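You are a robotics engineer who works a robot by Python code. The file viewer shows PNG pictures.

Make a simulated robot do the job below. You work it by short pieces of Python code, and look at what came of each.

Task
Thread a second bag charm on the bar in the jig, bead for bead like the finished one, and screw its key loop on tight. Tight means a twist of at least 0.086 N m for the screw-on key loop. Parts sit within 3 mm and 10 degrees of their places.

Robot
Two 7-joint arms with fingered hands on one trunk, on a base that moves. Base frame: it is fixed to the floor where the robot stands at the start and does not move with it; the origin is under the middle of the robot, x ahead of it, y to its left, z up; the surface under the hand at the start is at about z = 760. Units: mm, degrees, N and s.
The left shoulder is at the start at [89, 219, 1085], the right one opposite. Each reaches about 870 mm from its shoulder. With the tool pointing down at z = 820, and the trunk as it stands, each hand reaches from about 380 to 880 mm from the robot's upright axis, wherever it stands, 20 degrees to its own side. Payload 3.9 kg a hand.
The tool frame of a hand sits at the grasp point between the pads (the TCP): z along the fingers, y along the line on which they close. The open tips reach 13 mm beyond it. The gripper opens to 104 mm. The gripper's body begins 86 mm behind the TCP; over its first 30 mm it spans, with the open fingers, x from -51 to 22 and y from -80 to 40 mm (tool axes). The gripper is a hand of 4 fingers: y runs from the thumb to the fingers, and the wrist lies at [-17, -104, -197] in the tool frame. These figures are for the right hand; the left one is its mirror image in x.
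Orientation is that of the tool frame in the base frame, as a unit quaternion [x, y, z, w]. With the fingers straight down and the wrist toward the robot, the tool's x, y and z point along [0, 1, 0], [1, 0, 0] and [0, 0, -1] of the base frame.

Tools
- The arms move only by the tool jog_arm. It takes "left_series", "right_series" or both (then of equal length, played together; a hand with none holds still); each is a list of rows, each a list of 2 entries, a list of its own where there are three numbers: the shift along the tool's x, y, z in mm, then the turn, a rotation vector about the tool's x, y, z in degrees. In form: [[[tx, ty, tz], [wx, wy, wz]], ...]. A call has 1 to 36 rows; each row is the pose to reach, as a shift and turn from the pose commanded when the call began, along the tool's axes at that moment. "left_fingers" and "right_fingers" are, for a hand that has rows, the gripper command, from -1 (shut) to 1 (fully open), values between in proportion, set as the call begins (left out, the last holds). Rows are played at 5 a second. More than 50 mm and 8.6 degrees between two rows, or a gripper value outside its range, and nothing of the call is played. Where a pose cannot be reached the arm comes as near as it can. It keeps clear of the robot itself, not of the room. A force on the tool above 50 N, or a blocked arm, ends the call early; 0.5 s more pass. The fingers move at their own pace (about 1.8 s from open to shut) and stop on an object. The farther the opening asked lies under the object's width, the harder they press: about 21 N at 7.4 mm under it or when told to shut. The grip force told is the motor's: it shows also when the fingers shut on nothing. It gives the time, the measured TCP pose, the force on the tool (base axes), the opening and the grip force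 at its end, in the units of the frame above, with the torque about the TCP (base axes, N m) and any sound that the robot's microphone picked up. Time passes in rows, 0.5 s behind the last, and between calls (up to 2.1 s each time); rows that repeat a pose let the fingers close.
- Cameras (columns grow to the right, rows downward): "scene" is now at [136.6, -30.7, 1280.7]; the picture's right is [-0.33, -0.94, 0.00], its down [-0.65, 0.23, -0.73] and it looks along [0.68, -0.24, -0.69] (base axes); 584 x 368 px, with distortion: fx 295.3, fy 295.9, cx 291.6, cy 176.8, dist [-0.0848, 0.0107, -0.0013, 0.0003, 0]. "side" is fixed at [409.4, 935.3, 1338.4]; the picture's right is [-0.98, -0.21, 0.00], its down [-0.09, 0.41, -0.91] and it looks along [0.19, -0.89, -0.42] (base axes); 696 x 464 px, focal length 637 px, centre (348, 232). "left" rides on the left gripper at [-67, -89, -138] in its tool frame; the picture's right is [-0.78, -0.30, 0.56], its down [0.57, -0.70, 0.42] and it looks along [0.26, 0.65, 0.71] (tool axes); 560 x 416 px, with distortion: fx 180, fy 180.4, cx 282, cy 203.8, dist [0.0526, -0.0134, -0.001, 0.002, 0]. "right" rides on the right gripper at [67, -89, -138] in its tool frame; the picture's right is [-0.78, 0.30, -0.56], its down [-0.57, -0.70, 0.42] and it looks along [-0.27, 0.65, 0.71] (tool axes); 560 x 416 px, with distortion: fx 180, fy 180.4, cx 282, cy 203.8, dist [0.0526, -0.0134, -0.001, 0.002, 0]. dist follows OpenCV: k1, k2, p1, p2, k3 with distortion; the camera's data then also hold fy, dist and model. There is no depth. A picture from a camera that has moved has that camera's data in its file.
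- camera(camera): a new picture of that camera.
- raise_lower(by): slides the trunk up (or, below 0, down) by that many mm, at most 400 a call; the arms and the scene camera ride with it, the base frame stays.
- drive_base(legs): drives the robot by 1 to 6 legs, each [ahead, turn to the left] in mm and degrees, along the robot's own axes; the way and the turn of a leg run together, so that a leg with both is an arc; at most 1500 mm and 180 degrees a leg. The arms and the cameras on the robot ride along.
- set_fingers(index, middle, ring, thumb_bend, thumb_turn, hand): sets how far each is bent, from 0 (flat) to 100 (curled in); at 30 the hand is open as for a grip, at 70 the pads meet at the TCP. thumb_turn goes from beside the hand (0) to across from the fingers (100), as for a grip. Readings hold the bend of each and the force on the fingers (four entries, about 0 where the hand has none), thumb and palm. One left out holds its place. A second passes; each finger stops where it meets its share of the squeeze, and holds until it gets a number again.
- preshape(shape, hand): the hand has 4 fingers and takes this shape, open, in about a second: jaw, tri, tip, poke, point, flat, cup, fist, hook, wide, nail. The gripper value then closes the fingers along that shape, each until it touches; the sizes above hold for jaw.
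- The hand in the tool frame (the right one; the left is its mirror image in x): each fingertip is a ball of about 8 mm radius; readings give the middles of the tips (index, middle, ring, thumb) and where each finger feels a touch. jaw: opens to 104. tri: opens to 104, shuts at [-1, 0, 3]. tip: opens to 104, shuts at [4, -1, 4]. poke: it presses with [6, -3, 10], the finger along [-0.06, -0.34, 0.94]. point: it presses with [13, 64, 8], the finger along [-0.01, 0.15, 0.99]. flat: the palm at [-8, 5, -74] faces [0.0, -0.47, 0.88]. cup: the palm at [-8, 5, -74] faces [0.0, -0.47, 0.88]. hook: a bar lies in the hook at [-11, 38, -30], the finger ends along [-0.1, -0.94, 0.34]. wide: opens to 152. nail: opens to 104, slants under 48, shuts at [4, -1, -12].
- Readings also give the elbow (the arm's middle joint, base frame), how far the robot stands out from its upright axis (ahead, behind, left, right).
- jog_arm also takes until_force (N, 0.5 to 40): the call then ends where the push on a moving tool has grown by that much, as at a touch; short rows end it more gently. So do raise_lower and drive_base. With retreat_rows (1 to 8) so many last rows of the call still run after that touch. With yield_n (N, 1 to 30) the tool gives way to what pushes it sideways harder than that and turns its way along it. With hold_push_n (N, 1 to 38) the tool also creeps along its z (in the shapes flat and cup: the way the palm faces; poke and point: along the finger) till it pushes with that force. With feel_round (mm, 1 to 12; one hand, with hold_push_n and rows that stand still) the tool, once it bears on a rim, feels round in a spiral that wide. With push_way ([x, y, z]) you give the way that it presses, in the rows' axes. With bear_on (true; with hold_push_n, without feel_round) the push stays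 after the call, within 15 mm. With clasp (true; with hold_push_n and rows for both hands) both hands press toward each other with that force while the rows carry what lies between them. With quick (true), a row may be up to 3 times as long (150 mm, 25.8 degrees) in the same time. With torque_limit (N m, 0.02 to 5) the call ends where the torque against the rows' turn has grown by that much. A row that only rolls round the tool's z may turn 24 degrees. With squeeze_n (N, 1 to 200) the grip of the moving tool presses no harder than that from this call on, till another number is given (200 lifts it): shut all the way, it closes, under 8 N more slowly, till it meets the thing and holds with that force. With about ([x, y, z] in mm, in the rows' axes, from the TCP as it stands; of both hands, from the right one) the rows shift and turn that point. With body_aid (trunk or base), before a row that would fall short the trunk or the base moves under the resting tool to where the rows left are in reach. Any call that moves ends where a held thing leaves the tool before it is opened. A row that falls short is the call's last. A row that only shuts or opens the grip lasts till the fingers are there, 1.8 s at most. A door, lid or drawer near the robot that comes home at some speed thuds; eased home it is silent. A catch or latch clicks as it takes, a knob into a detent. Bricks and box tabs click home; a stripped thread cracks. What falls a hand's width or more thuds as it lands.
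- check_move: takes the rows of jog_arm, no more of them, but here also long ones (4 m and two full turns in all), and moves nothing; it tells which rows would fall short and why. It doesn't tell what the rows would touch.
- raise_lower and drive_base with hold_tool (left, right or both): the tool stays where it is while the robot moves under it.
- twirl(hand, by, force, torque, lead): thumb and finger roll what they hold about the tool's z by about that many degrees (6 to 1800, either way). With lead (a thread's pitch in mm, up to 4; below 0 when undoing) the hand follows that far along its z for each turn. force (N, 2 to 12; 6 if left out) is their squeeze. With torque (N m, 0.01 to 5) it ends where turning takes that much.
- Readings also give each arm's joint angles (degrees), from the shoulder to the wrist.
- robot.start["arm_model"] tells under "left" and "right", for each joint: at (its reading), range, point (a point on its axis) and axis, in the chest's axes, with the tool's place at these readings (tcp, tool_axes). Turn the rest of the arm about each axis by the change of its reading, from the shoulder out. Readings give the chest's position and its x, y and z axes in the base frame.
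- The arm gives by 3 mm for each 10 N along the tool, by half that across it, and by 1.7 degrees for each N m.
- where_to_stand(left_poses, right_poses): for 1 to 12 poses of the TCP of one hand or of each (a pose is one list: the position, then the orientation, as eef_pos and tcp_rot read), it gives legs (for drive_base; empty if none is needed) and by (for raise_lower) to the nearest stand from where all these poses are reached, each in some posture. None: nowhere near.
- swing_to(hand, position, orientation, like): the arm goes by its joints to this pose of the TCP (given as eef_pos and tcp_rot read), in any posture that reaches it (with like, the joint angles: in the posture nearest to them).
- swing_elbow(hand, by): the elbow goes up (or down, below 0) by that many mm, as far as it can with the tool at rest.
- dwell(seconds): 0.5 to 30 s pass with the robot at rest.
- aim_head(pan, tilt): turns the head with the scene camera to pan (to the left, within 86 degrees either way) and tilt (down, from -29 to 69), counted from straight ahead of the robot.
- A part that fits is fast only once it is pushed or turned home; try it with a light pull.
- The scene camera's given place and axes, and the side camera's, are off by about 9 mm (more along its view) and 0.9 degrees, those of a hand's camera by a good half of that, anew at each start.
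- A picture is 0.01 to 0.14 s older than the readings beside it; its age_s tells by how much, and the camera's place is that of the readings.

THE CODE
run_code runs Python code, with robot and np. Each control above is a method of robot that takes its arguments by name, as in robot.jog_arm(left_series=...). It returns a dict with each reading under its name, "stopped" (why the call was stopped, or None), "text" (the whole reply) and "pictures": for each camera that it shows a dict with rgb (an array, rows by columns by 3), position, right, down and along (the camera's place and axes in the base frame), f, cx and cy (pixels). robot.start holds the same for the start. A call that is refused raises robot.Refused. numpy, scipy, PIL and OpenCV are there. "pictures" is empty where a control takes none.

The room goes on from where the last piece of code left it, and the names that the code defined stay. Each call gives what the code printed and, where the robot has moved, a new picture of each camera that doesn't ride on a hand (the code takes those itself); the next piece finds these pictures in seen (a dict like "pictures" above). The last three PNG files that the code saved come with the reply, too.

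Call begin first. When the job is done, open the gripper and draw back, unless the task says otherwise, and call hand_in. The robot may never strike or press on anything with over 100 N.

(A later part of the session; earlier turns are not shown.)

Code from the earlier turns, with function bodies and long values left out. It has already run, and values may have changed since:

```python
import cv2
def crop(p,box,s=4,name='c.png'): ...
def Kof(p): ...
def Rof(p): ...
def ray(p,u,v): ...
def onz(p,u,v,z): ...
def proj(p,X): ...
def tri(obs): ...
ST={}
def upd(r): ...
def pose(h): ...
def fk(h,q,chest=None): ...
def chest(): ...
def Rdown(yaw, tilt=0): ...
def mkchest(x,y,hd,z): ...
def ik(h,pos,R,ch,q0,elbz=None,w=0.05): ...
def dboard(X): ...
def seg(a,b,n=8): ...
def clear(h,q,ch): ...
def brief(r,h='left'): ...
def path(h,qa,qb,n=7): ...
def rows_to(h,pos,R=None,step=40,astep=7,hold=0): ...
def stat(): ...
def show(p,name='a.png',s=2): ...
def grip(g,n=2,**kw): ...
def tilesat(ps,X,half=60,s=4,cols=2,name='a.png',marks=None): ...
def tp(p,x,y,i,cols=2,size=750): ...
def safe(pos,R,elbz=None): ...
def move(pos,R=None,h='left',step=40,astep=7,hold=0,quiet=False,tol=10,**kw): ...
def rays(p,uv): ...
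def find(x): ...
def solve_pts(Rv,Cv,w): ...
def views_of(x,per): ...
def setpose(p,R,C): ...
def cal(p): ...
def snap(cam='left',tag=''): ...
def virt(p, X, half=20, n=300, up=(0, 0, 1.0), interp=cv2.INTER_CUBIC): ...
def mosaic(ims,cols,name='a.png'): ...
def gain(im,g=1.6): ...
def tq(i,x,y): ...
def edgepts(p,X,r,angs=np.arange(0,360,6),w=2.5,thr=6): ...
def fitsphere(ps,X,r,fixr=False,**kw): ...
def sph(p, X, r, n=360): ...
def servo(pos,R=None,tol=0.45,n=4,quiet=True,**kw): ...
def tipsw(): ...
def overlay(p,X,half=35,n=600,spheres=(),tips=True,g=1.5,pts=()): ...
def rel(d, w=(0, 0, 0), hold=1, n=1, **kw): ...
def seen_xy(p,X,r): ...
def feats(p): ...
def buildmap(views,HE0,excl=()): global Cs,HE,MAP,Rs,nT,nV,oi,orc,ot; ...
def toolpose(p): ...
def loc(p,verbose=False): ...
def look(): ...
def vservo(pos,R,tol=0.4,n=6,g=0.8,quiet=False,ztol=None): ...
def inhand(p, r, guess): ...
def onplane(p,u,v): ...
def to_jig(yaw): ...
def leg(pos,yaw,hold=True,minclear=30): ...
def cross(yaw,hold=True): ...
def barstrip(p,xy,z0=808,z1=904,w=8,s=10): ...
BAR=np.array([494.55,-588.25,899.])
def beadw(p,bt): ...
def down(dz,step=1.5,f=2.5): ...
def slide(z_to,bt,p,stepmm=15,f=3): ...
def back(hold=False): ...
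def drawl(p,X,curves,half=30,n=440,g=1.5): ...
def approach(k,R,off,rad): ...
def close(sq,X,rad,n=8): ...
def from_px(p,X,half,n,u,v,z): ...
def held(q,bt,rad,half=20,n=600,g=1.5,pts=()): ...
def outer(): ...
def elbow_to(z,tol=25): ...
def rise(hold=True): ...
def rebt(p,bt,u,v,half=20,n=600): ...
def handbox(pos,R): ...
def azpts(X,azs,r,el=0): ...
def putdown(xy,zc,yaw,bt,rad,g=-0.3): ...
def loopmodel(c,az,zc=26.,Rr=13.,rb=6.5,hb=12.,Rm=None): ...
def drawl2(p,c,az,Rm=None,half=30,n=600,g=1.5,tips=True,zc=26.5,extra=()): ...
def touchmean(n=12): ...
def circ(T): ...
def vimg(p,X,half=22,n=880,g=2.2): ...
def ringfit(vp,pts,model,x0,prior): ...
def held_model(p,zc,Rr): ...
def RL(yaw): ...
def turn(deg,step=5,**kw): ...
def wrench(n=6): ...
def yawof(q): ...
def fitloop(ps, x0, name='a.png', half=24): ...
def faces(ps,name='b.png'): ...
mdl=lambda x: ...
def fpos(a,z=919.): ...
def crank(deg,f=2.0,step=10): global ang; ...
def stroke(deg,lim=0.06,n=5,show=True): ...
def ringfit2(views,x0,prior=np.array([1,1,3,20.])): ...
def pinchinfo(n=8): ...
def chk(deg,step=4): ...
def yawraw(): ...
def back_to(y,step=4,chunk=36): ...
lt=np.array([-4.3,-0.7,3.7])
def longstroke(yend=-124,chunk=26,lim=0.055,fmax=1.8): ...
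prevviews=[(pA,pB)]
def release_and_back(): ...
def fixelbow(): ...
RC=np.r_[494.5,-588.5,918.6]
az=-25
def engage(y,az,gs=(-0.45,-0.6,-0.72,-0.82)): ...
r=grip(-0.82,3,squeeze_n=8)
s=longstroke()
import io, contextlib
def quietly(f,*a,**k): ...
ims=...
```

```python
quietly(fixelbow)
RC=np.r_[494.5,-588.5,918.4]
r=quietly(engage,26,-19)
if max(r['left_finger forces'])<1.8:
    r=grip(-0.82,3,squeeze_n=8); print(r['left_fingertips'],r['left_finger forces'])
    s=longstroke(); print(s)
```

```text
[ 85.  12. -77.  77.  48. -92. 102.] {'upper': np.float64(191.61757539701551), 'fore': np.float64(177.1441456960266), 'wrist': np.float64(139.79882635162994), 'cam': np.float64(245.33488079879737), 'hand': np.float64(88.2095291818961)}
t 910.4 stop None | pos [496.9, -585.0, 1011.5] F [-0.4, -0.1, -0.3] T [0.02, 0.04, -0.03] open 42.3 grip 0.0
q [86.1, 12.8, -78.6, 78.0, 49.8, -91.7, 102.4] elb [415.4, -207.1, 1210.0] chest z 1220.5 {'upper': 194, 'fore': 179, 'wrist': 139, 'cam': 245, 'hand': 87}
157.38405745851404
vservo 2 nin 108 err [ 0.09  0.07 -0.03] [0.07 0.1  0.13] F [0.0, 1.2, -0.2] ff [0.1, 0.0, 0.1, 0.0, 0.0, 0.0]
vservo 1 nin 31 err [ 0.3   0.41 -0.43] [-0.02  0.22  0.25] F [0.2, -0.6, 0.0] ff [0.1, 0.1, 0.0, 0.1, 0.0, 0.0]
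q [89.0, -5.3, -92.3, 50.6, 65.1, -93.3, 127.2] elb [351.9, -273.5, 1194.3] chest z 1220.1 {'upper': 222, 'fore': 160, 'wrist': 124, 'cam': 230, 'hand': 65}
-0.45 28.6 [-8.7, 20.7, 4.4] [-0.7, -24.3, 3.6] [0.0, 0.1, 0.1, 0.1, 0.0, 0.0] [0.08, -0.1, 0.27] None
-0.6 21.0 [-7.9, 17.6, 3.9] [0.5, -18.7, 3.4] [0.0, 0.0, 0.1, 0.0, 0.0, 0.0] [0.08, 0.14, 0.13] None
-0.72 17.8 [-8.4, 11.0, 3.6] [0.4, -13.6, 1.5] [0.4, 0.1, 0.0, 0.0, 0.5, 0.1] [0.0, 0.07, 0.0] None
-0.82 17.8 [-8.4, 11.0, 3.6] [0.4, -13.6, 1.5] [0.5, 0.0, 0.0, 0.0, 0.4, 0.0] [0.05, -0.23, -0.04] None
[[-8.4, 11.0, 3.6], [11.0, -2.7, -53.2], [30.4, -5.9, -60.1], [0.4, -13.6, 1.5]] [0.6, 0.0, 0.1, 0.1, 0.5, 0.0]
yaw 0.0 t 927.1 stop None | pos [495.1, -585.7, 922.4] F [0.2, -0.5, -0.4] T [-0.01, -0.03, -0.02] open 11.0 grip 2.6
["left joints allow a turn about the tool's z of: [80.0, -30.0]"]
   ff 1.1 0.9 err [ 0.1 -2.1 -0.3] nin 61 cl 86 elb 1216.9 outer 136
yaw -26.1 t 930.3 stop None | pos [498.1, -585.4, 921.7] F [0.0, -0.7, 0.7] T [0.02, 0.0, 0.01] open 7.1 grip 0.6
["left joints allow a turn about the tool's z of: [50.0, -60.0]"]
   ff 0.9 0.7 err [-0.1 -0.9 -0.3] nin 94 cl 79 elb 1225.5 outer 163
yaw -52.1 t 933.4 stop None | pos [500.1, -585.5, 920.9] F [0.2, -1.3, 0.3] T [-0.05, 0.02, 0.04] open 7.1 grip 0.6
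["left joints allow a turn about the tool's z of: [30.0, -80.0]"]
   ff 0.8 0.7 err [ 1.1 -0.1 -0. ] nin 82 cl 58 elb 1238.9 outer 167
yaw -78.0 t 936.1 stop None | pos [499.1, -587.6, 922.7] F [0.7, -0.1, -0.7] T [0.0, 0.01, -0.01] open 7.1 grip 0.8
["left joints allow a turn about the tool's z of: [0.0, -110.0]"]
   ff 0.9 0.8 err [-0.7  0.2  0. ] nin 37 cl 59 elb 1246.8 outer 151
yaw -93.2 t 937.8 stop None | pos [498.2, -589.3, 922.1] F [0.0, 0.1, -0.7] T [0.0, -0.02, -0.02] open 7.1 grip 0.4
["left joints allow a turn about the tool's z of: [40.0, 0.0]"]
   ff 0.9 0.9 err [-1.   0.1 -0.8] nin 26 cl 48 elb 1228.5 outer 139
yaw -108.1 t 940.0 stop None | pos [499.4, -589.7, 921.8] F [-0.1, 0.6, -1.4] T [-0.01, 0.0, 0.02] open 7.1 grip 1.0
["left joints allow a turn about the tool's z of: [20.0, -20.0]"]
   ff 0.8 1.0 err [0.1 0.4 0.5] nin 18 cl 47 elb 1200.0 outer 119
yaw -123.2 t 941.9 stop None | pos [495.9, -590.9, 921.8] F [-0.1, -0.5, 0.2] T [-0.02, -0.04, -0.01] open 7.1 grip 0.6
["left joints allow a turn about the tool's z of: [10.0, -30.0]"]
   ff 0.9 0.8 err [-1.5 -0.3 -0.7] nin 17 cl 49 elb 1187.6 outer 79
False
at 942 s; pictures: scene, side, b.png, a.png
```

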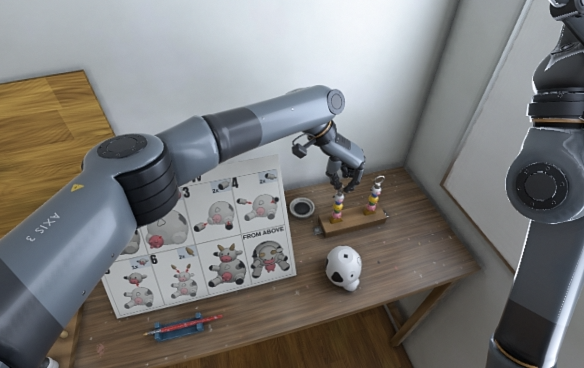

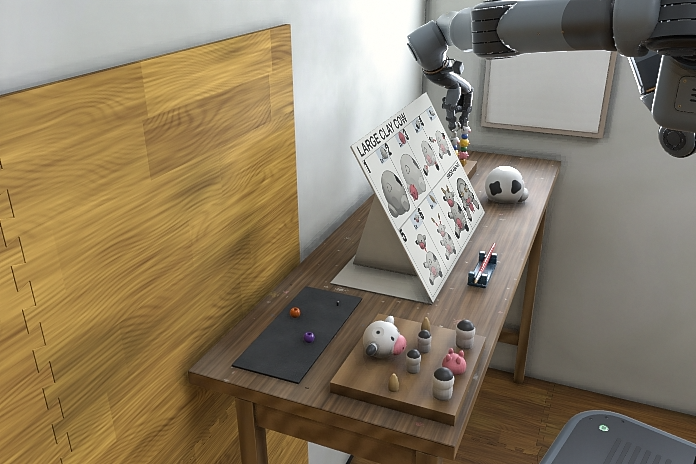

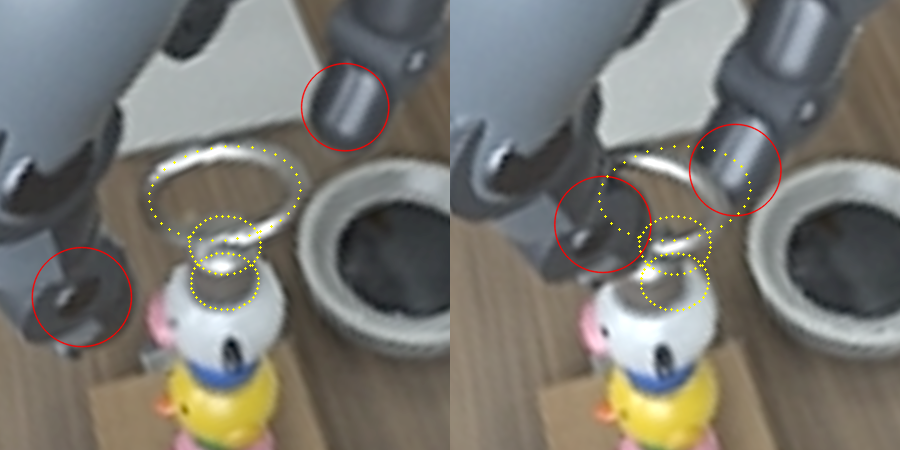

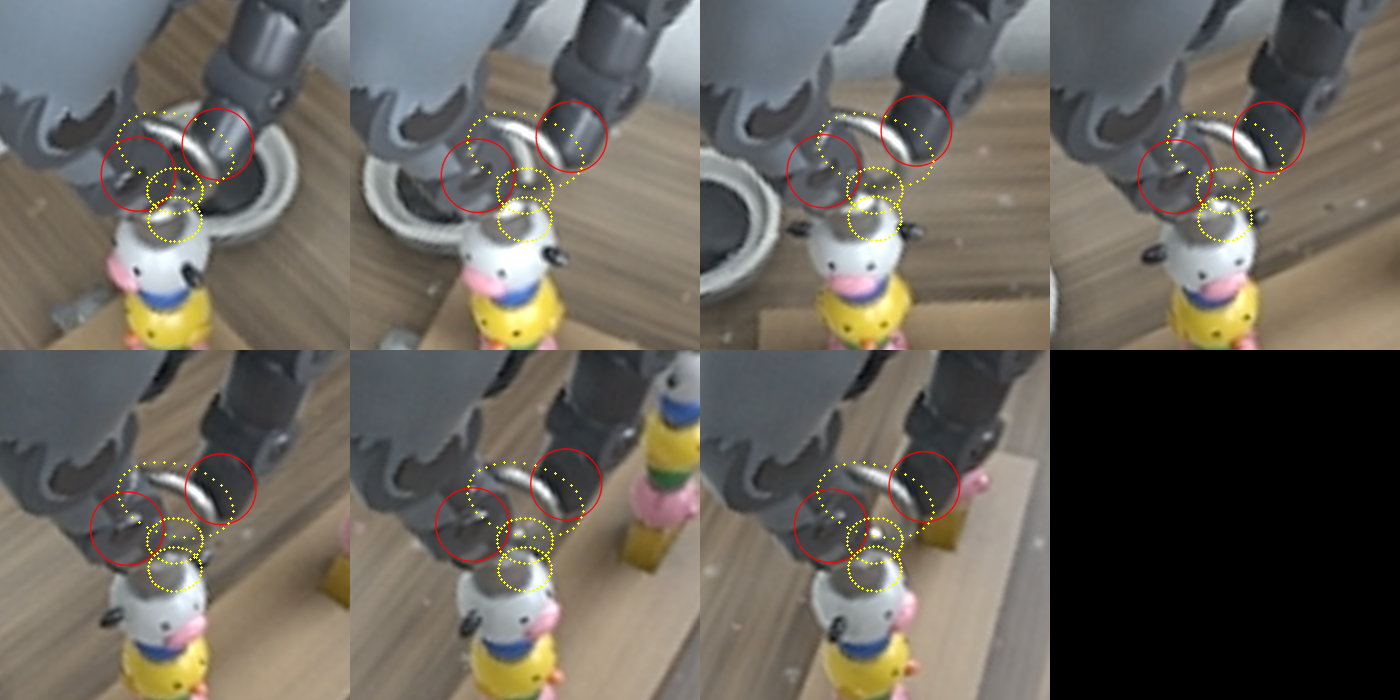

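```python
pA,pB=quietly(release_and_back)
MOD=np.array([477.1,-686.3,899.])
ims=[vimg(pA,np.r_[BAR[:2],912],half=28,n=450,g=1.1)[1],vimg(pB,np.r_[BAR[:2],912],half=28,n=450,g=1.1)[1]]
mosaic(ims,2); stat()
for y in (-50,-35):
  for back in (60,90):
    for z in (900,880):
        for X in (BAR,MOD):
            R_=Rdown(y); pos=np.r_[X[:2],z]+[-back,0,0]; e,mc,c,q=safe(pos,R_,elbz=1190); print(y,back,z,np.round(e,1),int(mc),end=' | ')
        print()
```

```text
nudge [-7.0, 5.4, 2.3] [0.1, -9.6, 1.0] [0.8, 0.1, 0.0, 0.0, 1.1, 0.0] None
t 947.5 stop None | pos [497.7, -590.2, 955.0] F [0.6, 0.4, -0.1] T [0.0, 0.01, 0.0] open 42.6 grip 0.0
vservo 5 nin 96 err [0.11 0.01 0.36] [-0.05  0.01 -0.04] F [-0.3, 0.4, -0.2] ff [0.0, 0.0, 0.0, 0.0, 0.0, 0.0]
q [100.0, 11.9, -102.2, 77.9, 67.6, -74.1, 114.6] elb [402.7, -224.5, 1270.6] chest z 1220.3 {'upper': 244, 'fore': 166, 'wrist': 118, 'cam': 226, 'hand': 87}
-50 60 900 0.0 84 | -50 60 900 0.0 157 | 
-50 60 880 0.0 80 | -50 60 880 0.0 154 | 
-50 90 900 0.0 104 | -50 90 900 0.0 174 | 
-50 90 880 0.0 98 | -50 90 880 0.0 170 | 
-35 60 900 0.0 101 | -35 60 900 0.0 177 | 
-35 60 880 0.0 96 | -35 60 880 0.0 175 | 
-35 90 900 0.0 122 | -35 90 900 0.0 192 | 
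-35 90 880 0.0 115 | -35 90 880 0.0 190 |
at 958 s; pictures: scene, side, a.png
```

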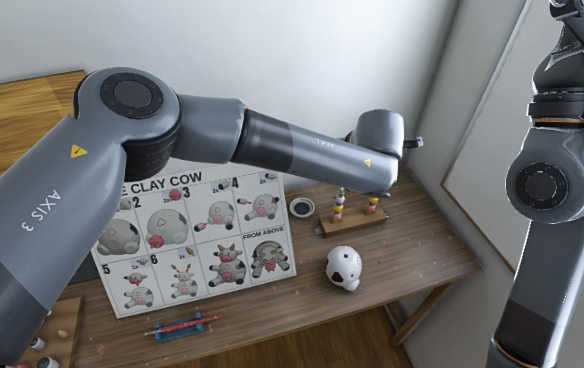

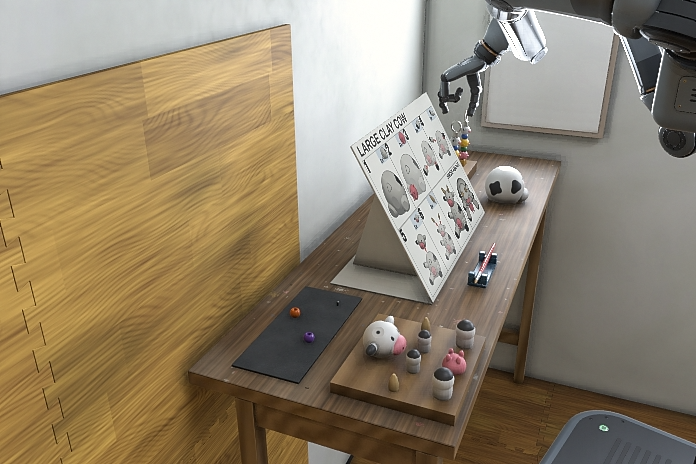

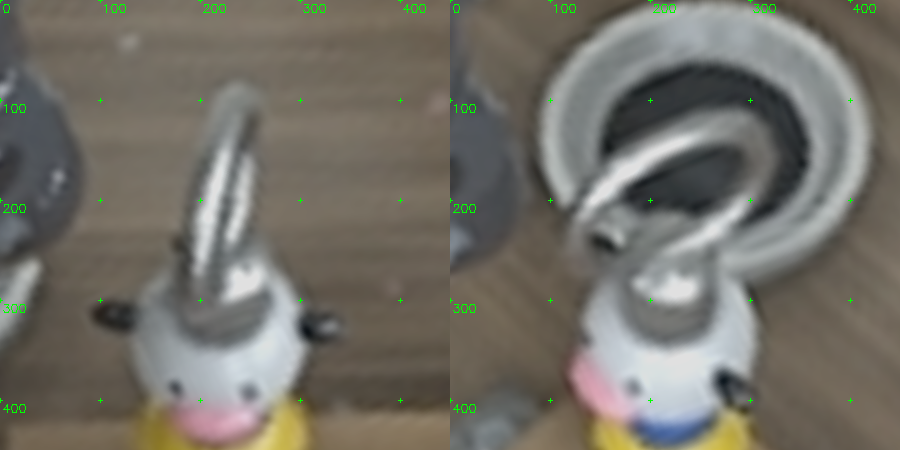

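```python
ims=[]
for a,b in prevviews:
    X=np.r_[BAR[:2],888]; vp=virt(a,X,16,640); im=vp['rgb'].astype(float)
    col=im[:,300:340].mean(1); L=col.mean(1); red=col[:,0]-col[:,1]
    from scipy.ndimage import gaussian_filter1d
    dL=np.gradient(gaussian_filter1d(L,4)); j=300+np.argmax(dL[300:470]); dr=np.gradient(gaussian_filter1d(red,4)); k=470+np.argmax(dr[470:630])
    d=X-a['position']; el=np.degrees(np.arctan2(-d[2],np.linalg.norm(d[:2])))
    print('edge',j,'snout',k,'diff mm (image plane)',(k-j)*32/640,'elev',round(el,1))
    ims.append(cv2.resize(gain(vp['rgb'],1.1),(340,340)))
for a,b in prevviews: ims.append(cv2.resize(gain(virt(b,np.r_[BAR[:2],888],16,640)['rgb'],1.1),(340,340)))
mosaic(ims,len(prevviews))
```

```text
edge 405 snout 564 diff mm (image plane) 7.95 elev 61.9
edge 427 snout 581 diff mm (image plane) 7.7 elev 61.4
edge 407 snout 582 diff mm (image plane) 8.75 elev 61.1
edge 412 snout 566 diff mm (image plane) 7.7 elev 62.1
at 958 s; pictures: a.png
```

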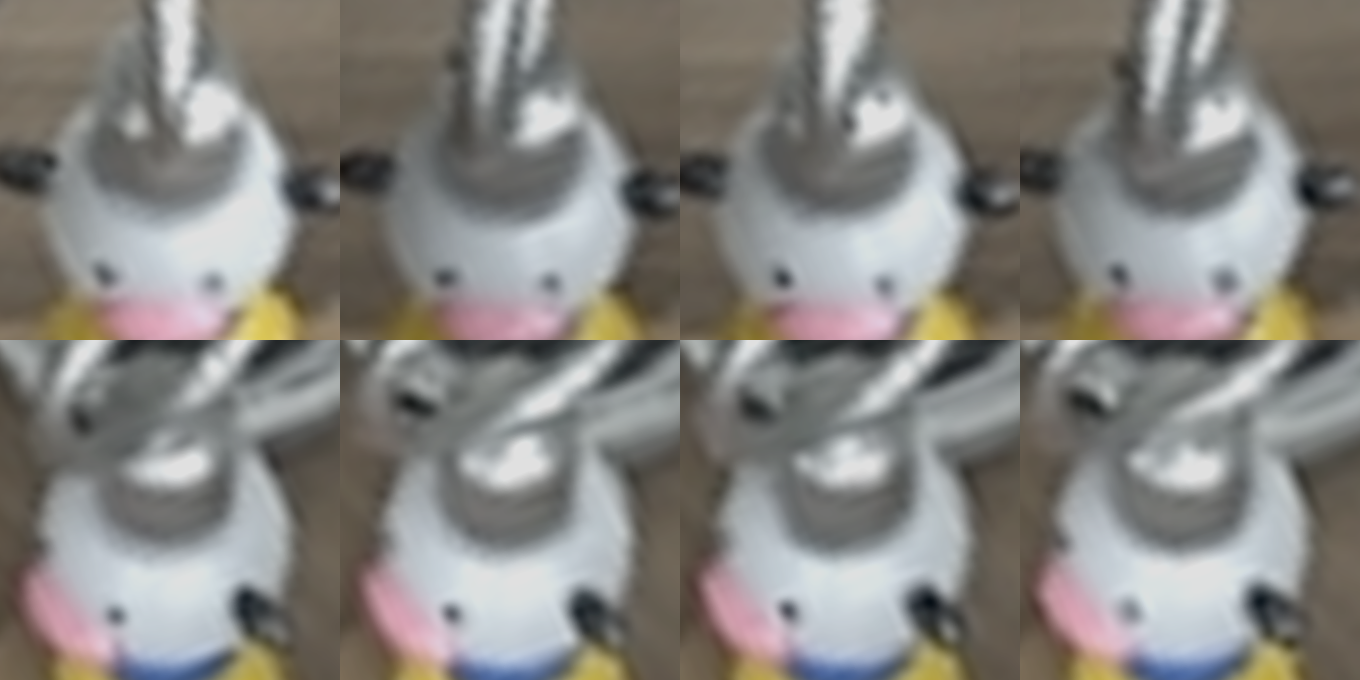

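```python
def cycle(az,y):
    quietly(fixelbow)
    r=quietly(engage,y,az,gs=(-0.45,-0.6,-0.72))
    if max(r['left_finger forces'])>1.8: return 'resist'
    r=grip(-0.85,4,squeeze_n=5); print(r['left_fingertips'][0],r['left_fingertips'][3],r['left_finger forces'])
    if max(r['left_finger forces'])>1.8: return 'resist'
    r=grip(-0.6,3,squeeze_n=8); r=grip(-0.8,5); print(r['left_fingertips'][0],r['left_fingertips'][3],r['left_finger forces'])
    return quietly(longstroke)
RC=np.r_[494.4,-588.4,918.3]
print(cycle(-24,24))
```

```text
[ 85.  13. -77.  78.  49. -92. 102.] {'upper': np.float64(190.40082498212536), 'fore': np.float64(176.28611848496266), 'wrist': np.float64(137.3614285634355), 'cam': np.float64(242.9810998477463), 'hand': np.float64(85.99547034122499)}
t 960.3 stop None | pos [498.0, -582.3, 1010.4] F [0.3, -0.4, 1.0] T [-0.01, -0.02, -0.02] open 42.6 grip 0.0
q [85.8, 13.2, -78.3, 78.4, 49.9, -91.9, 102.6] elb [415.0, -204.3, 1209.9] chest z 1220.7 {'upper': 193, 'fore': 178, 'wrist': 137, 'cam': 243, 'hand': 85}
158.2368895120416
vservo 5 nin 118 err [ 0.56  0.89 -0.69] [-0.17 -0.11  0.18] F [-0.7, 0.1, -0.5] ff [0.1, 0.1, 0.0, 0.1, 0.1, 0.1]
vservo 3 nin 29 err [ 0.27 -1.    0.28] [0.15 0.08 0.26] F [0.4, 0.7, -0.5] ff [0.0, 0.0, 0.0, 0.1, 0.0, 0.1]
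q [89.4, -3.8, -93.5, 53.2, 65.6, -91.9, 126.9] elb [356.4, -269.7, 1199.2] chest z 1223.3 {'upper': 221, 'fore': 159, 'wrist': 122, 'cam': 229, 'hand': 65}
-0.45 30.1 [-9.0, 21.6, 4.1] [0.3, -22.9, 3.3] [0.0, 0.1, 0.0, 0.1, 0.0, 0.0] [-0.12, -0.11, 0.11] None
-0.6 20.3 [-7.8, 16.2, 4.6] [0.4, -18.2, 1.9] [0.1, 0.0, 0.0, 0.1, 0.0, 0.0] [-0.03, 0.22, -0.1] None
-0.72 13.4 [-7.7, 14.8, 5.2] [0.2, -17.3, 3.0] [0.4, 0.0, 0.0, 0.0, 0.4, 0.0] [0.05, 0.15, 0.31] None
[-8.0, 8.2, 2.6] [-0.5, -10.3, 2.9] [0.7, 0.0, 0.0, 0.0, 0.6, 0.0]
[-8.4, 12.3, 4.4] [-0.2, -14.5, 3.3] [0.0, 0.0, 0.0, 0.0, 0.1, 0.0]
   ff 0.6 0.5 err [-0.2 -0.5 -0.9] nin 73 cl 86 elb 1216.8 outer 140
   ff 0.6 0.6 err [ 0.3 -0.7  0.3] nin 86 cl 77 elb 1227.2 outer 163
   ff 0.7 0.7 err [-0.5 -1.2  1. ] nin 84 cl 57 elb 1237.4 outer 166
   ff 0.7 0.8 err [-0.   0.1 -0.2] nin 34 cl 58 elb 1252.4 outer 149
   ff 0.7 0.5 err [ 0.6 -1.  -1.3] nin 19 cl 48 elb 1225.1 outer 136
   ff 0.5 0.9 err [-0.2 -0.3 -0.5] nin 21 cl 49 elb 1199.9 outer 114
   ff 0.4 0.5 err [-0.5 -0.6 -0.5] nin 17 cl 47 elb 1189.0 outer 76
False
at 996 s; pictures: scene, side, b.png, a.png
```

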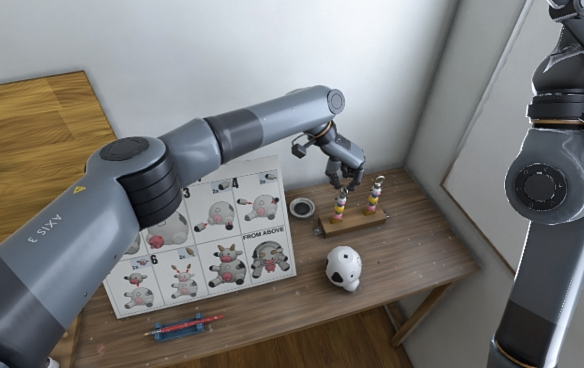

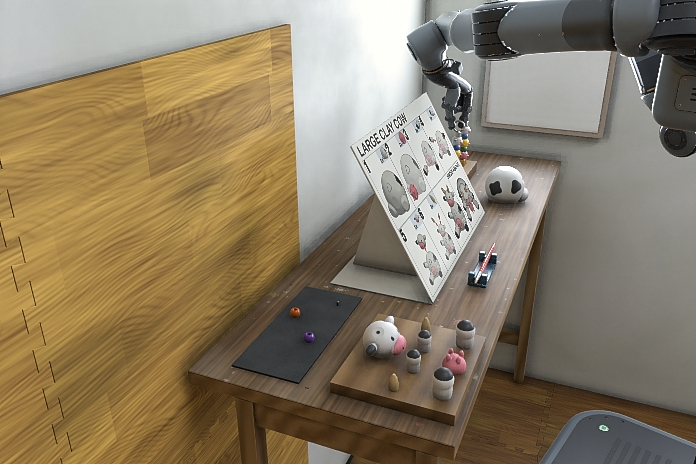

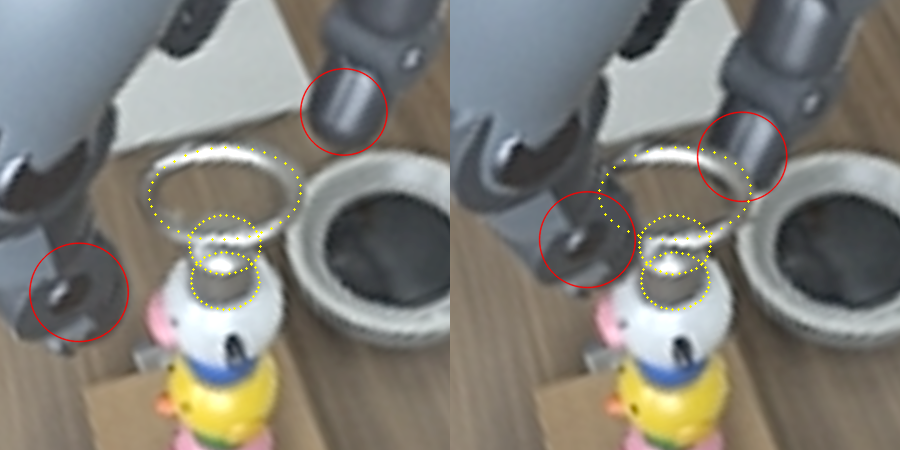

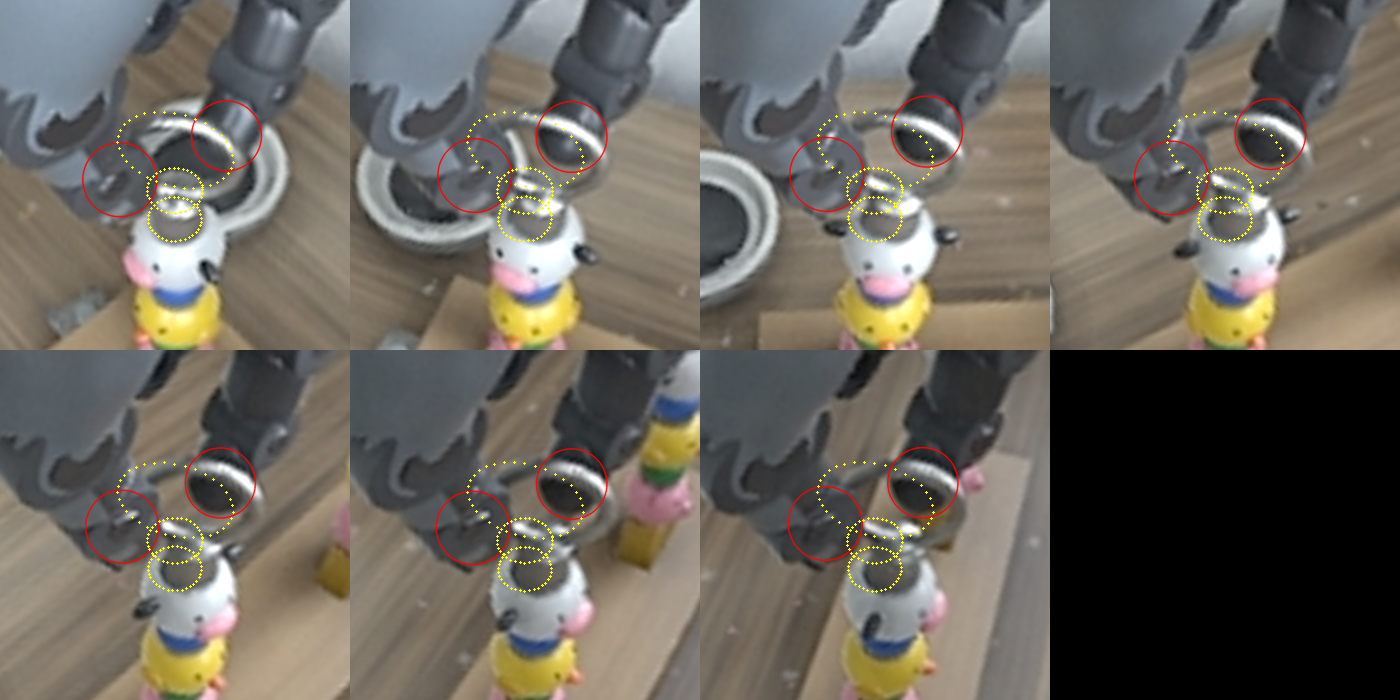

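```python
r=grip(-0.55,4); print(r['left_fingertips'][0],r['left_fingertips'][3],r['left_finger forces'],r['stopped'])
p=look(); ims=[drawl2(p,np.r_[RC[:2],892],yawof(p)-62,half=45,n=600,g=1.5,zc=26.4)]
r=grip(-0.85,5); print(r['left_fingertips'][0],r['left_fingertips'][3],r['left_finger forces'],r['stopped'])
p=look(); ims.append(drawl2(p,np.r_[RC[:2],892],yawof(p)-62,half=45,n=600,g=1.5,zc=26.4))
mosaic(ims,2)
```

```text
[-8.0, 18.8, 4.2] [0.5, -20.2, 3.4] [0.0, 0.1, 0.0, 0.1, 0.0, 0.1] None
[-7.5, 6.5, 1.9] [0.2, -6.5, 0.5] [1.3, 0.1, 0.0, 0.0, 1.7, 0.0] None
at 1000 s; pictures: scene, side, a.png
```

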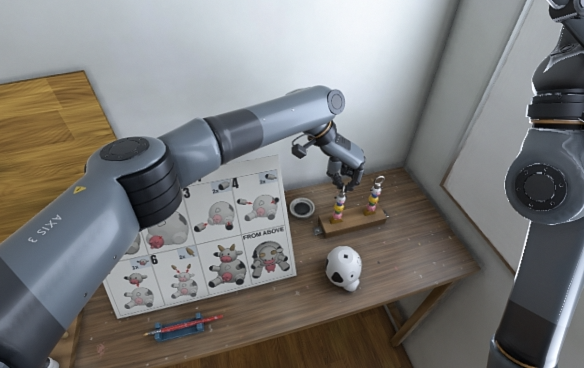

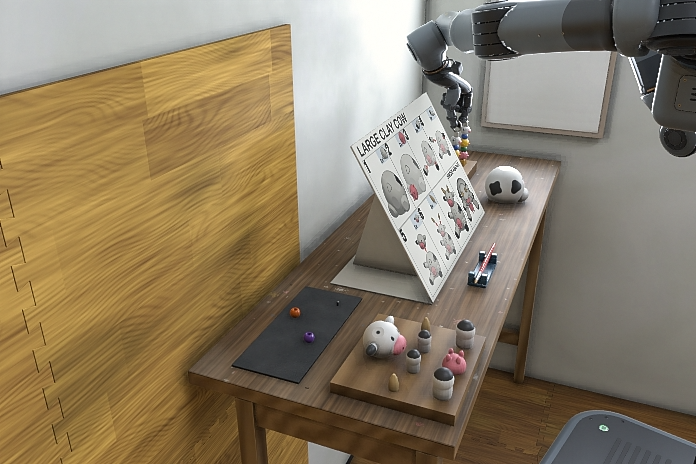

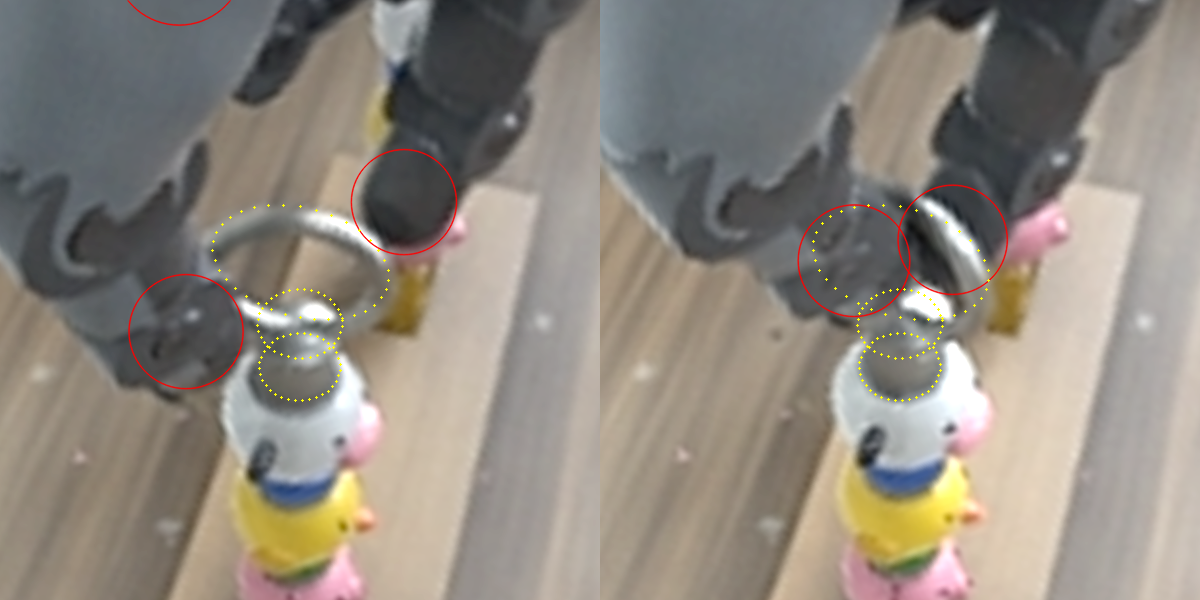

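```python
def release_and_back(nudge=True):
    if nudge:
        r=grip(-0.55,4,squeeze_n=5)
        r=grip(-0.9,5); print('nudge',r['left_fingertips'][0],r['left_fingertips'][3],r['left_finger forces'],r['stopped'])
    for i in range(2):
        r=grip(-0.15,4,squeeze_n=8)
        if not r['stopped']: break
    assert r['left_opening']>35 and max(r['left_finger forces'])<0.3
    r=rel([0,0,33],n=6,until_force=2); assert not r['stopped']
    back_to(-52); pA=look()
    back_to(-5); p=vservo(RC+[0,0,34]-Rdown(-5).apply(lt),Rdown(-5),tol=0.5,ztol=1.0,n=4); pB=look()
    prevviews.append((pA,pB)); return pA,pB
pA,pB=quietly(release_and_back,False)
v1,im1=vimg(pA,np.r_[BAR[:2],912],half=28,n=700,g=1.1)
v2,im2=vimg(pB,np.r_[BAR[:2],912],half=28,n=700,g=1.1)
mosaic([im1,im2],2); stat()
```

```text
vservo 1 nin 108 err [-0.27  0.38  0.79] [-0.16  0.2  -0.14] F [0.1, -0.5, 0.9] ff [0.1, 0.0, 0.0, 0.0, 0.0, 0.0]
q [99.6, 11.7, -101.9, 77.6, 67.1, -74.4, 114.5] elb [403.6, -225.4, 1267.8] chest z 1220.6 {'upper': 242, 'fore': 166, 'wrist': 119, 'cam': 226, 'hand': 89}
at 1012 s; pictures: scene, side, a.png
```

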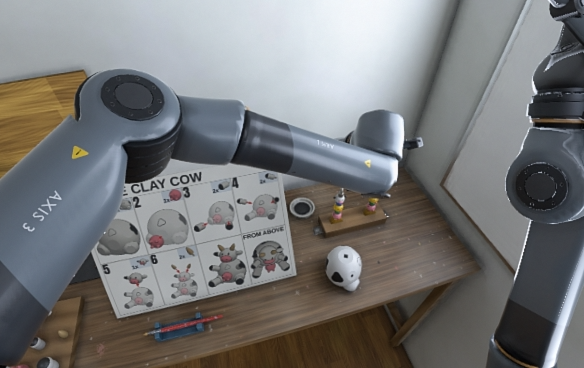

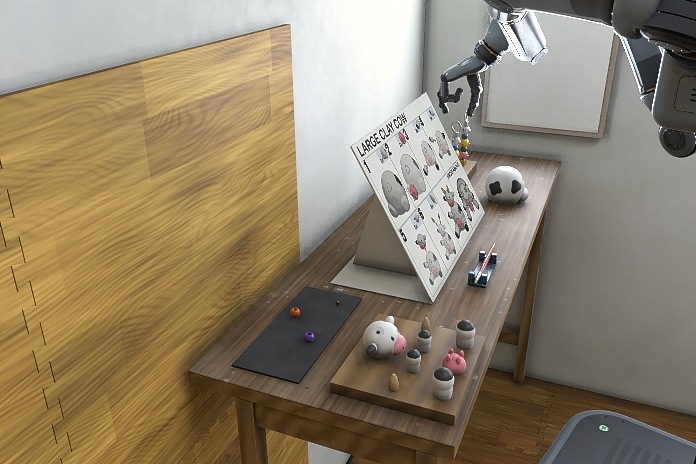

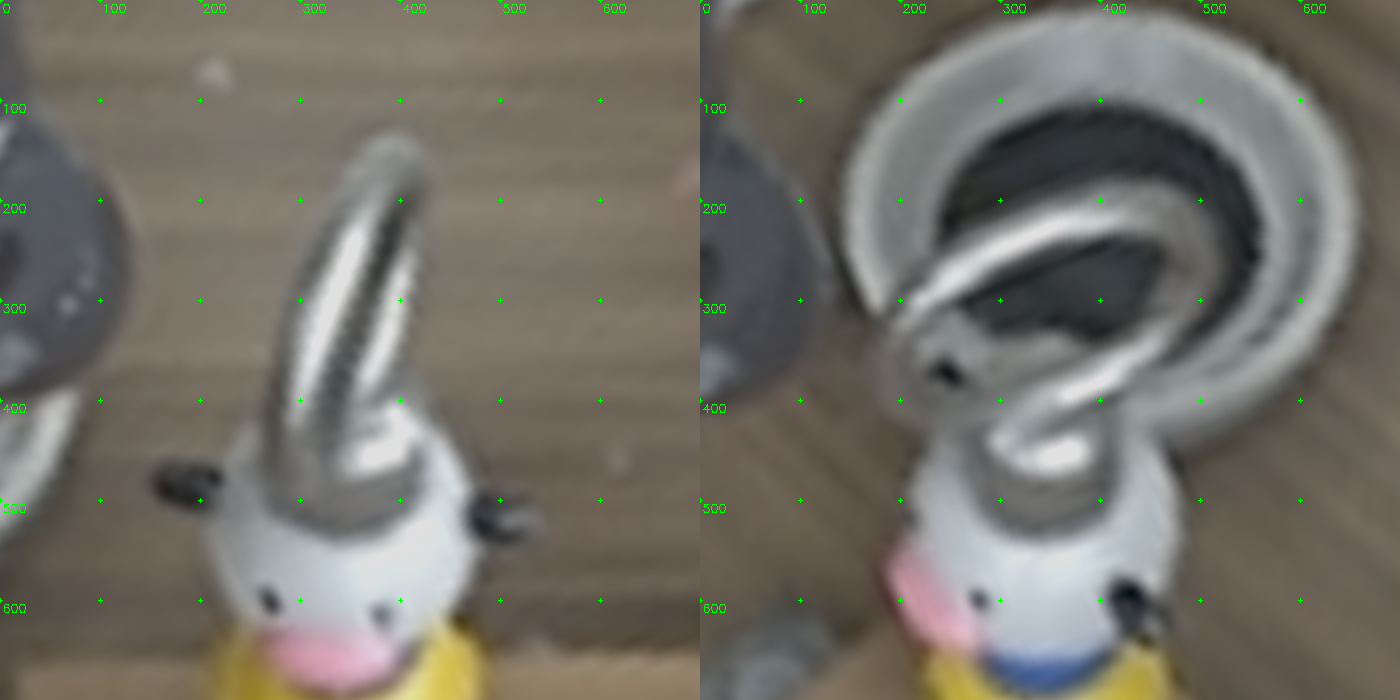

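```python
faces([prevviews[0][0],prevviews[2][0],prevviews[-2][0],prevviews[-1][0]])
```

```text
at 1012 s; pictures: none, as the robot has not moved
```

```python
ps=[prevviews[0][0],prevviews[-1][0]]
ims=[gain(sph(q,np.r_[BAR[:2],z],12.1,720),1.2) for z in (881,848.8,816.2) for q in ps]
print([i.shape for i in ims])
mosaic(ims,2,'c.png')
```

```text
[(200, 720, 3), (200, 720, 3), (200, 720, 3), (200, 720, 3), (200, 720, 3), (200, 720, 3)]
at 1012 s; pictures: c.png
```

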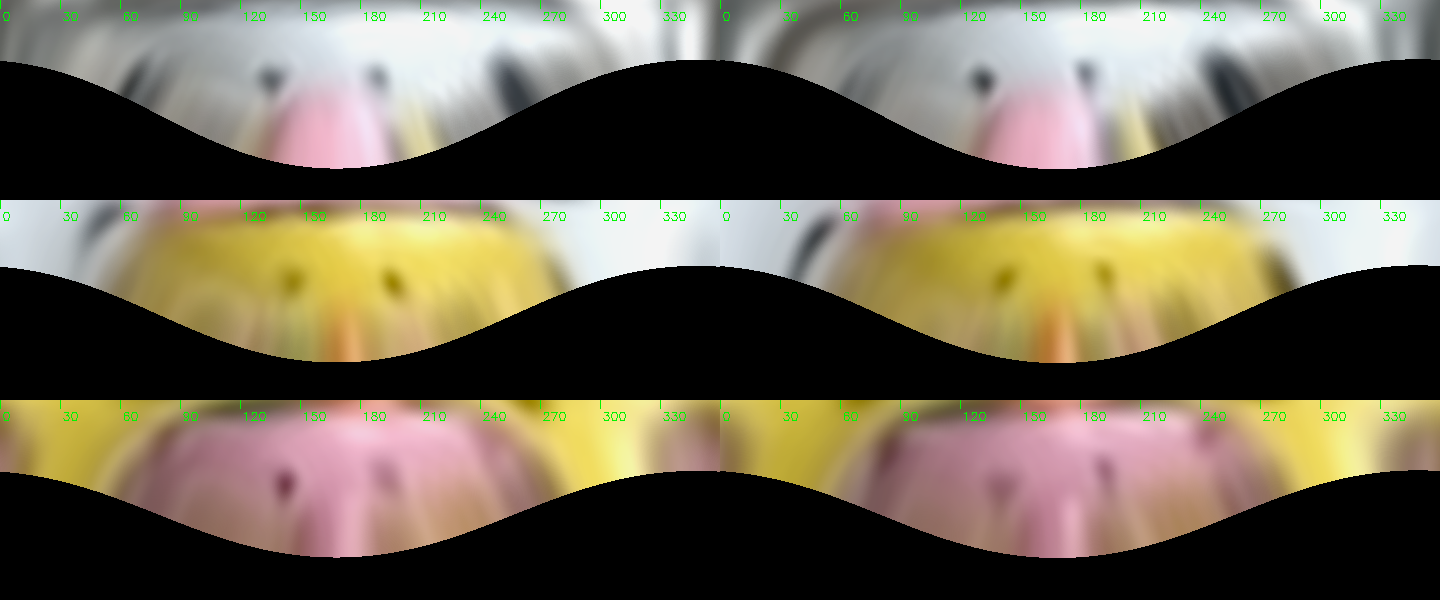

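```python
def longstroke(yend=-124,chunk=30,lim=0.055,fmax=1.8):
    ims=[]; seated=False
    while yawraw()-yend>1.5:
        y=yawraw(); d=-min(chunk if y>-70 else 24,y-yend)
        r=turn(d,step=3 if y>-70 else 2.4,torque_limit=lim)
        ff=r['left_finger forces']; cl=min(clear('left',np.array(ST['left_joint angles']),chest()).values())
        p=look(); c=beadw(p,lt)
        print('   y',int(yawraw()),'ff',ff[0],ff[4],'err',(c-RC).round(1),'nin',p['nin'],'cl',int(cl),'elb',ST['left_elbow'][2],'outer',int(outer()),r['stopped'],[l for l in r['text'].split('\n') if 'sound' in l or 'heard' in l])
        ims.append(drawl2(p,np.r_[RC[:2],RC[2]-26.4],yawof(p)-62,half=40,n=350,g=1.3,zc=26.4))
        if r['stopped'] and 'held thing' in r['stopped'] and max(ff)<fmax and len(ims)<14: continue
        if r['stopped'] or max(ff)>fmax or cl<35 or 'out of reach' in r['text']: seated=True; break
        if yawraw()-yend>1.5:
            r=turn(6,step=3)
            e=(RC-c)*[1,1,0]
            if np.linalg.norm(e)>0.9 and np.linalg.norm(e)<4 and p['nin']>=25: rel(e*0.6)
    mosaic(ims,4); return seated
def cycle(az,y):
    quietly(fixelbow)
    r=quietly(engage,y,az,gs=(-0.45,-0.6,-0.72))
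    if max(r['left_finger forces'])>1.8: return 'resist'
    r=grip(-0.83,4,squeeze_n=5); print(r['left_fingertips'][0],r['left_fingertips'][3],r['left_finger forces'])
    if max(r['left_finger forces'])>2.2: return 'resist'
    r=grip(-0.83,4,squeeze_n=8); print(r['left_fingertips'][0],r['left_fingertips'][3],r['left_finger forces'])
    return quietly(longstroke)
RC=np.r_[494.4,-588.3,918.0]
print(cycle(-30,22))
```

```text
[ 85.  12. -77.  78.  48. -93. 102.] {'upper': np.float64(191.42311715673912), 'fore': np.float64(177.72234981143563), 'wrist': np.float64(139.45921133235512), 'cam': np.float64(245.14871291144192), 'hand': np.float64(85.97891706873267)}
t 1014.3 stop None | pos [497.1, -583.3, 1011.6] F [-0.8, -0.1, -0.2] T [-0.06, 0.0, -0.01] open 44.6 grip 0.2
q [85.8, 12.6, -77.9, 78.0, 49.6, -92.7, 102.8] elb [416.0, -207.7, 1209.7] chest z 1220.4 {'upper': 192, 'fore': 178, 'wrist': 139, 'cam': 245, 'hand': 86}
157.21776251004002
vservo 2 nin 95 err [-0.04  0.21  0.32] [0.05 0.21 0.04] F [-0.1, 0.1, 1.0] ff [0.0, 0.0, 0.1, 0.0, 0.0, 0.0]
vservo 2 nin 28 err [-0.12 -0.26  0.16] [0.02 0.2  0.06] F [0.3, 0.5, -0.1] ff [0.0, 0.1, 0.0, 0.1, 0.0, 0.0]
q [89.1, -2.8, -92.9, 55.0, 64.2, -91.7, 126.0] elb [362.9, -267.3, 1197.6] chest z 1219.9 {'upper': 216, 'fore': 156, 'wrist': 122, 'cam': 229, 'hand': 67}
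-0.45 29.9 [-8.5, 21.5, 3.6] [-0.5, -22.7, 2.7] [0.1, 0.0, 0.0, 0.0, 0.0, 0.1] [-0.1, 0.14, 0.01] None
-0.6 20.0 [-8.2, 16.9, 3.3] [0.7, -19.0, 3.4] [0.0, 0.0, 0.1, 0.0, 0.0, 0.0] [0.23, 0.12, -0.11] None
-0.72 12.0 [-7.8, 12.0, 3.7] [-0.4, -12.0, 2.1] [0.1, 0.1, 0.0, 0.0, 0.1, 0.0] [-0.1, -0.04, -0.19] None
[-7.2, 7.6, 2.6] [-0.6, -8.3, 2.3] [0.1, 0.1, 0.1, 0.1, 0.2, 0.0]
[-7.4, 11.0, 3.9] [-0.4, -13.2, 3.4] [0.1, 0.0, 0.0, 0.0, 0.0, 0.0]
   y -8 ff 0.6 0.6 err [-0.   0.8 -0.4] nin 102 cl 94 elb 1213.3 outer 149 None []
   y -32 ff 0.7 0.7 err [ 0.1 -0.1 -1.1] nin 79 cl 70 elb 1222.9 outer 168 None []
   y -56 ff 0.7 0.6 err [-0.1  0.7 -1.5] nin 64 cl 57 elb 1228.7 outer 169 None []
   y -80 ff 0.9 0.9 err [-0.5 -2.1 -0.4] nin 45 cl 57 elb 1243.0 outer 148 None []
   y -98 ff 1.0 1.0 err [ 1.  -0.1 -2. ] nin 20 cl 43 elb 1219.1 outer 133 None []
   y -116 ff 1.2 1.2 err [ 0.  -0.4 -0.7] nin 15 cl 47 elb 1195.5 outer 100 None []
   y -124 ff 1.3 1.3 err [-0.4  0.1 -0.1] nin 11 cl 46 elb 1190.4 outer 76 None []
False
at 1054 s; pictures: scene, side, b.png, a.png
```

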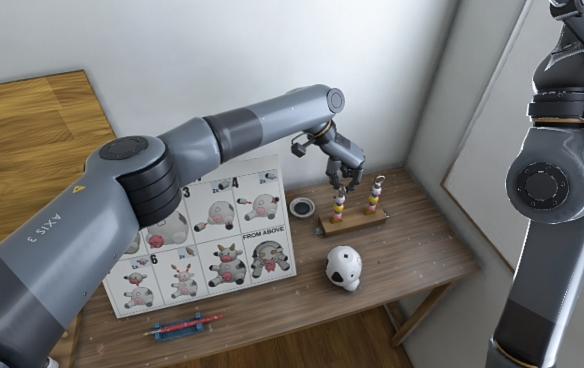

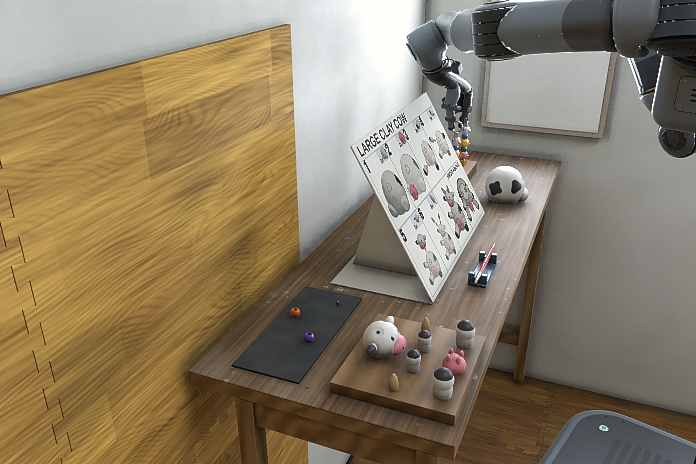

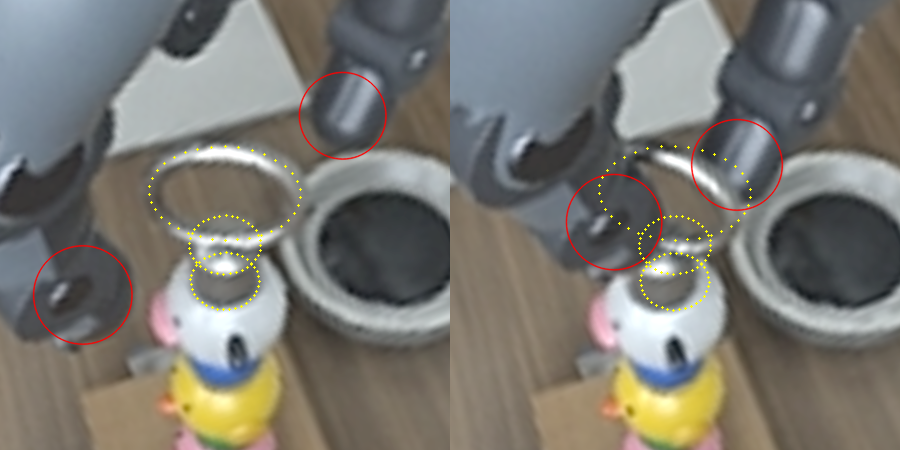

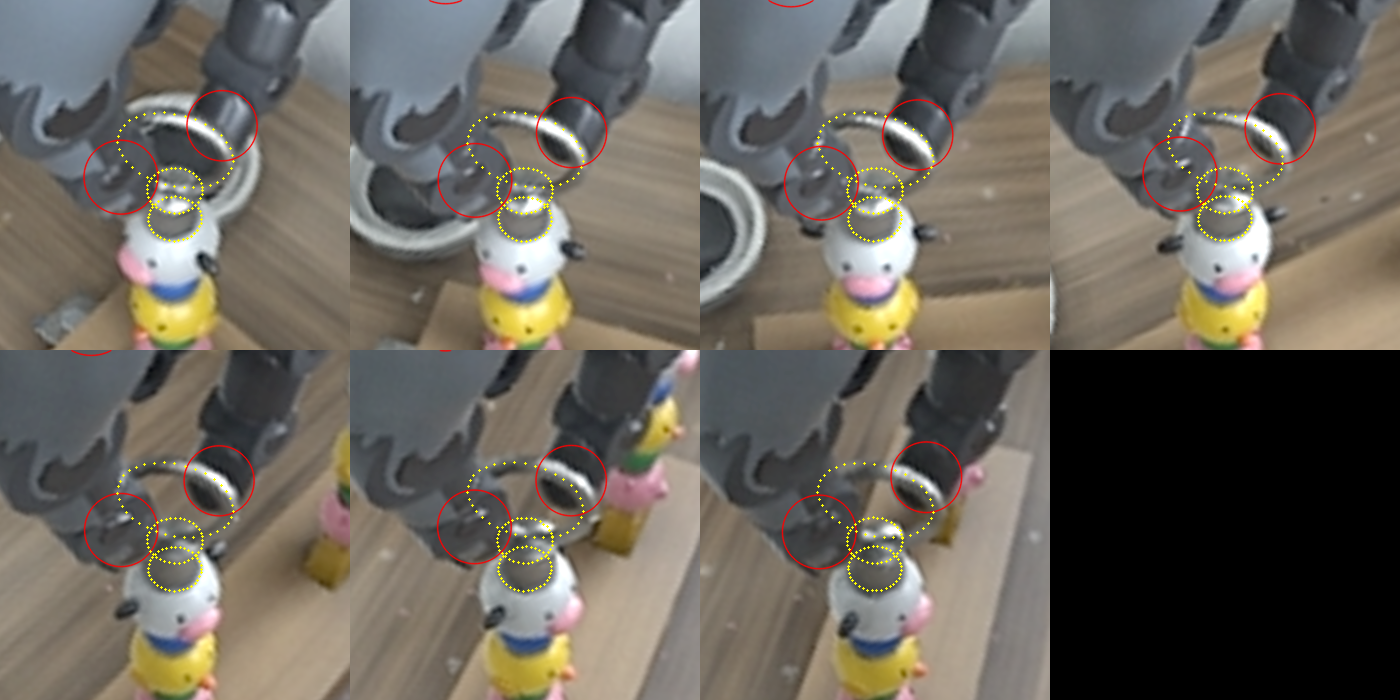

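```python
T1,F1=pinchinfo(24)
r=grip(-0.55,4,squeeze_n=8)
T0,F0=pinchinfo(16)
r=grip(-0.9,6); print('nudge',r['left_fingertips'][0],r['left_fingertips'][3],r['left_finger forces'],r['stopped'])
T2,F2=pinchinfo(10)
pA,pB=quietly(release_and_back,False)
v1,im1=vimg(pA,np.r_[BAR[:2],912],half=28,n=700,g=1.1)
v2,im2=vimg(pB,np.r_[BAR[:2],912],half=28,n=700,g=1.1)
mosaic([im1,im2],2); stat()
ims=[gain(sph(q,np.r_[BAR[:2],z],12.1,720),1.2) for z in (881,848.8,816.2) for q in (pA,pB)]
mosaic(ims,2,'c.png')
```

```text
touch [-13.0, 6.9, 3.1] [4.5, -6.9, 2.7] tips [[-7.8, 11.0, 4.0], [0.3, -13.3, 3.1]] F [ 0.14  0.17 -0.25] T [-0.003, 0.003, 0.015] ff [0.88 0.02 0.04 0.03 0.95 0.05]
touch None None tips [[-8.3, 19.6, 5.2], [-0.4, -21.7, 2.7]] F [-0.04 -0.04 -0.05] T [-0.003, -0.001, 0.003] ff [0.03 0.03 0.03 0.02 0.03 0.01]
nudge [-6.8, 5.4, 3.0] [0.3, -9.5, 0.8] [0.8, 0.1, 0.0, 0.0, 0.8, 0.0] None
touch None None tips [[-7.7, 9.4, 4.7], [0.2, -10.8, 2.1]] F [ 0.1  -0.02 -0.02] T [0.008, 0.008, 0.002] ff [0.06 0.02 0.02 0.01 0.03 0.01]
vservo 3 nin 117 err [ 0.02 -0.42 -0.14] [ 0.11 -0.09  0.26] F [0.4, 0.3, -0.6] ff [0.0, 0.0, 0.0, 0.0, 0.1, 0.0]
q [100.0, 12.5, -101.9, 78.5, 67.3, -74.0, 114.5] elb [403.7, -223.5, 1269.7] chest z 1219.0 {'upper': 242, 'fore': 165, 'wrist': 117, 'cam': 224, 'hand': 87}
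at 1096 s; pictures: scene, side, a.png, c.png
```

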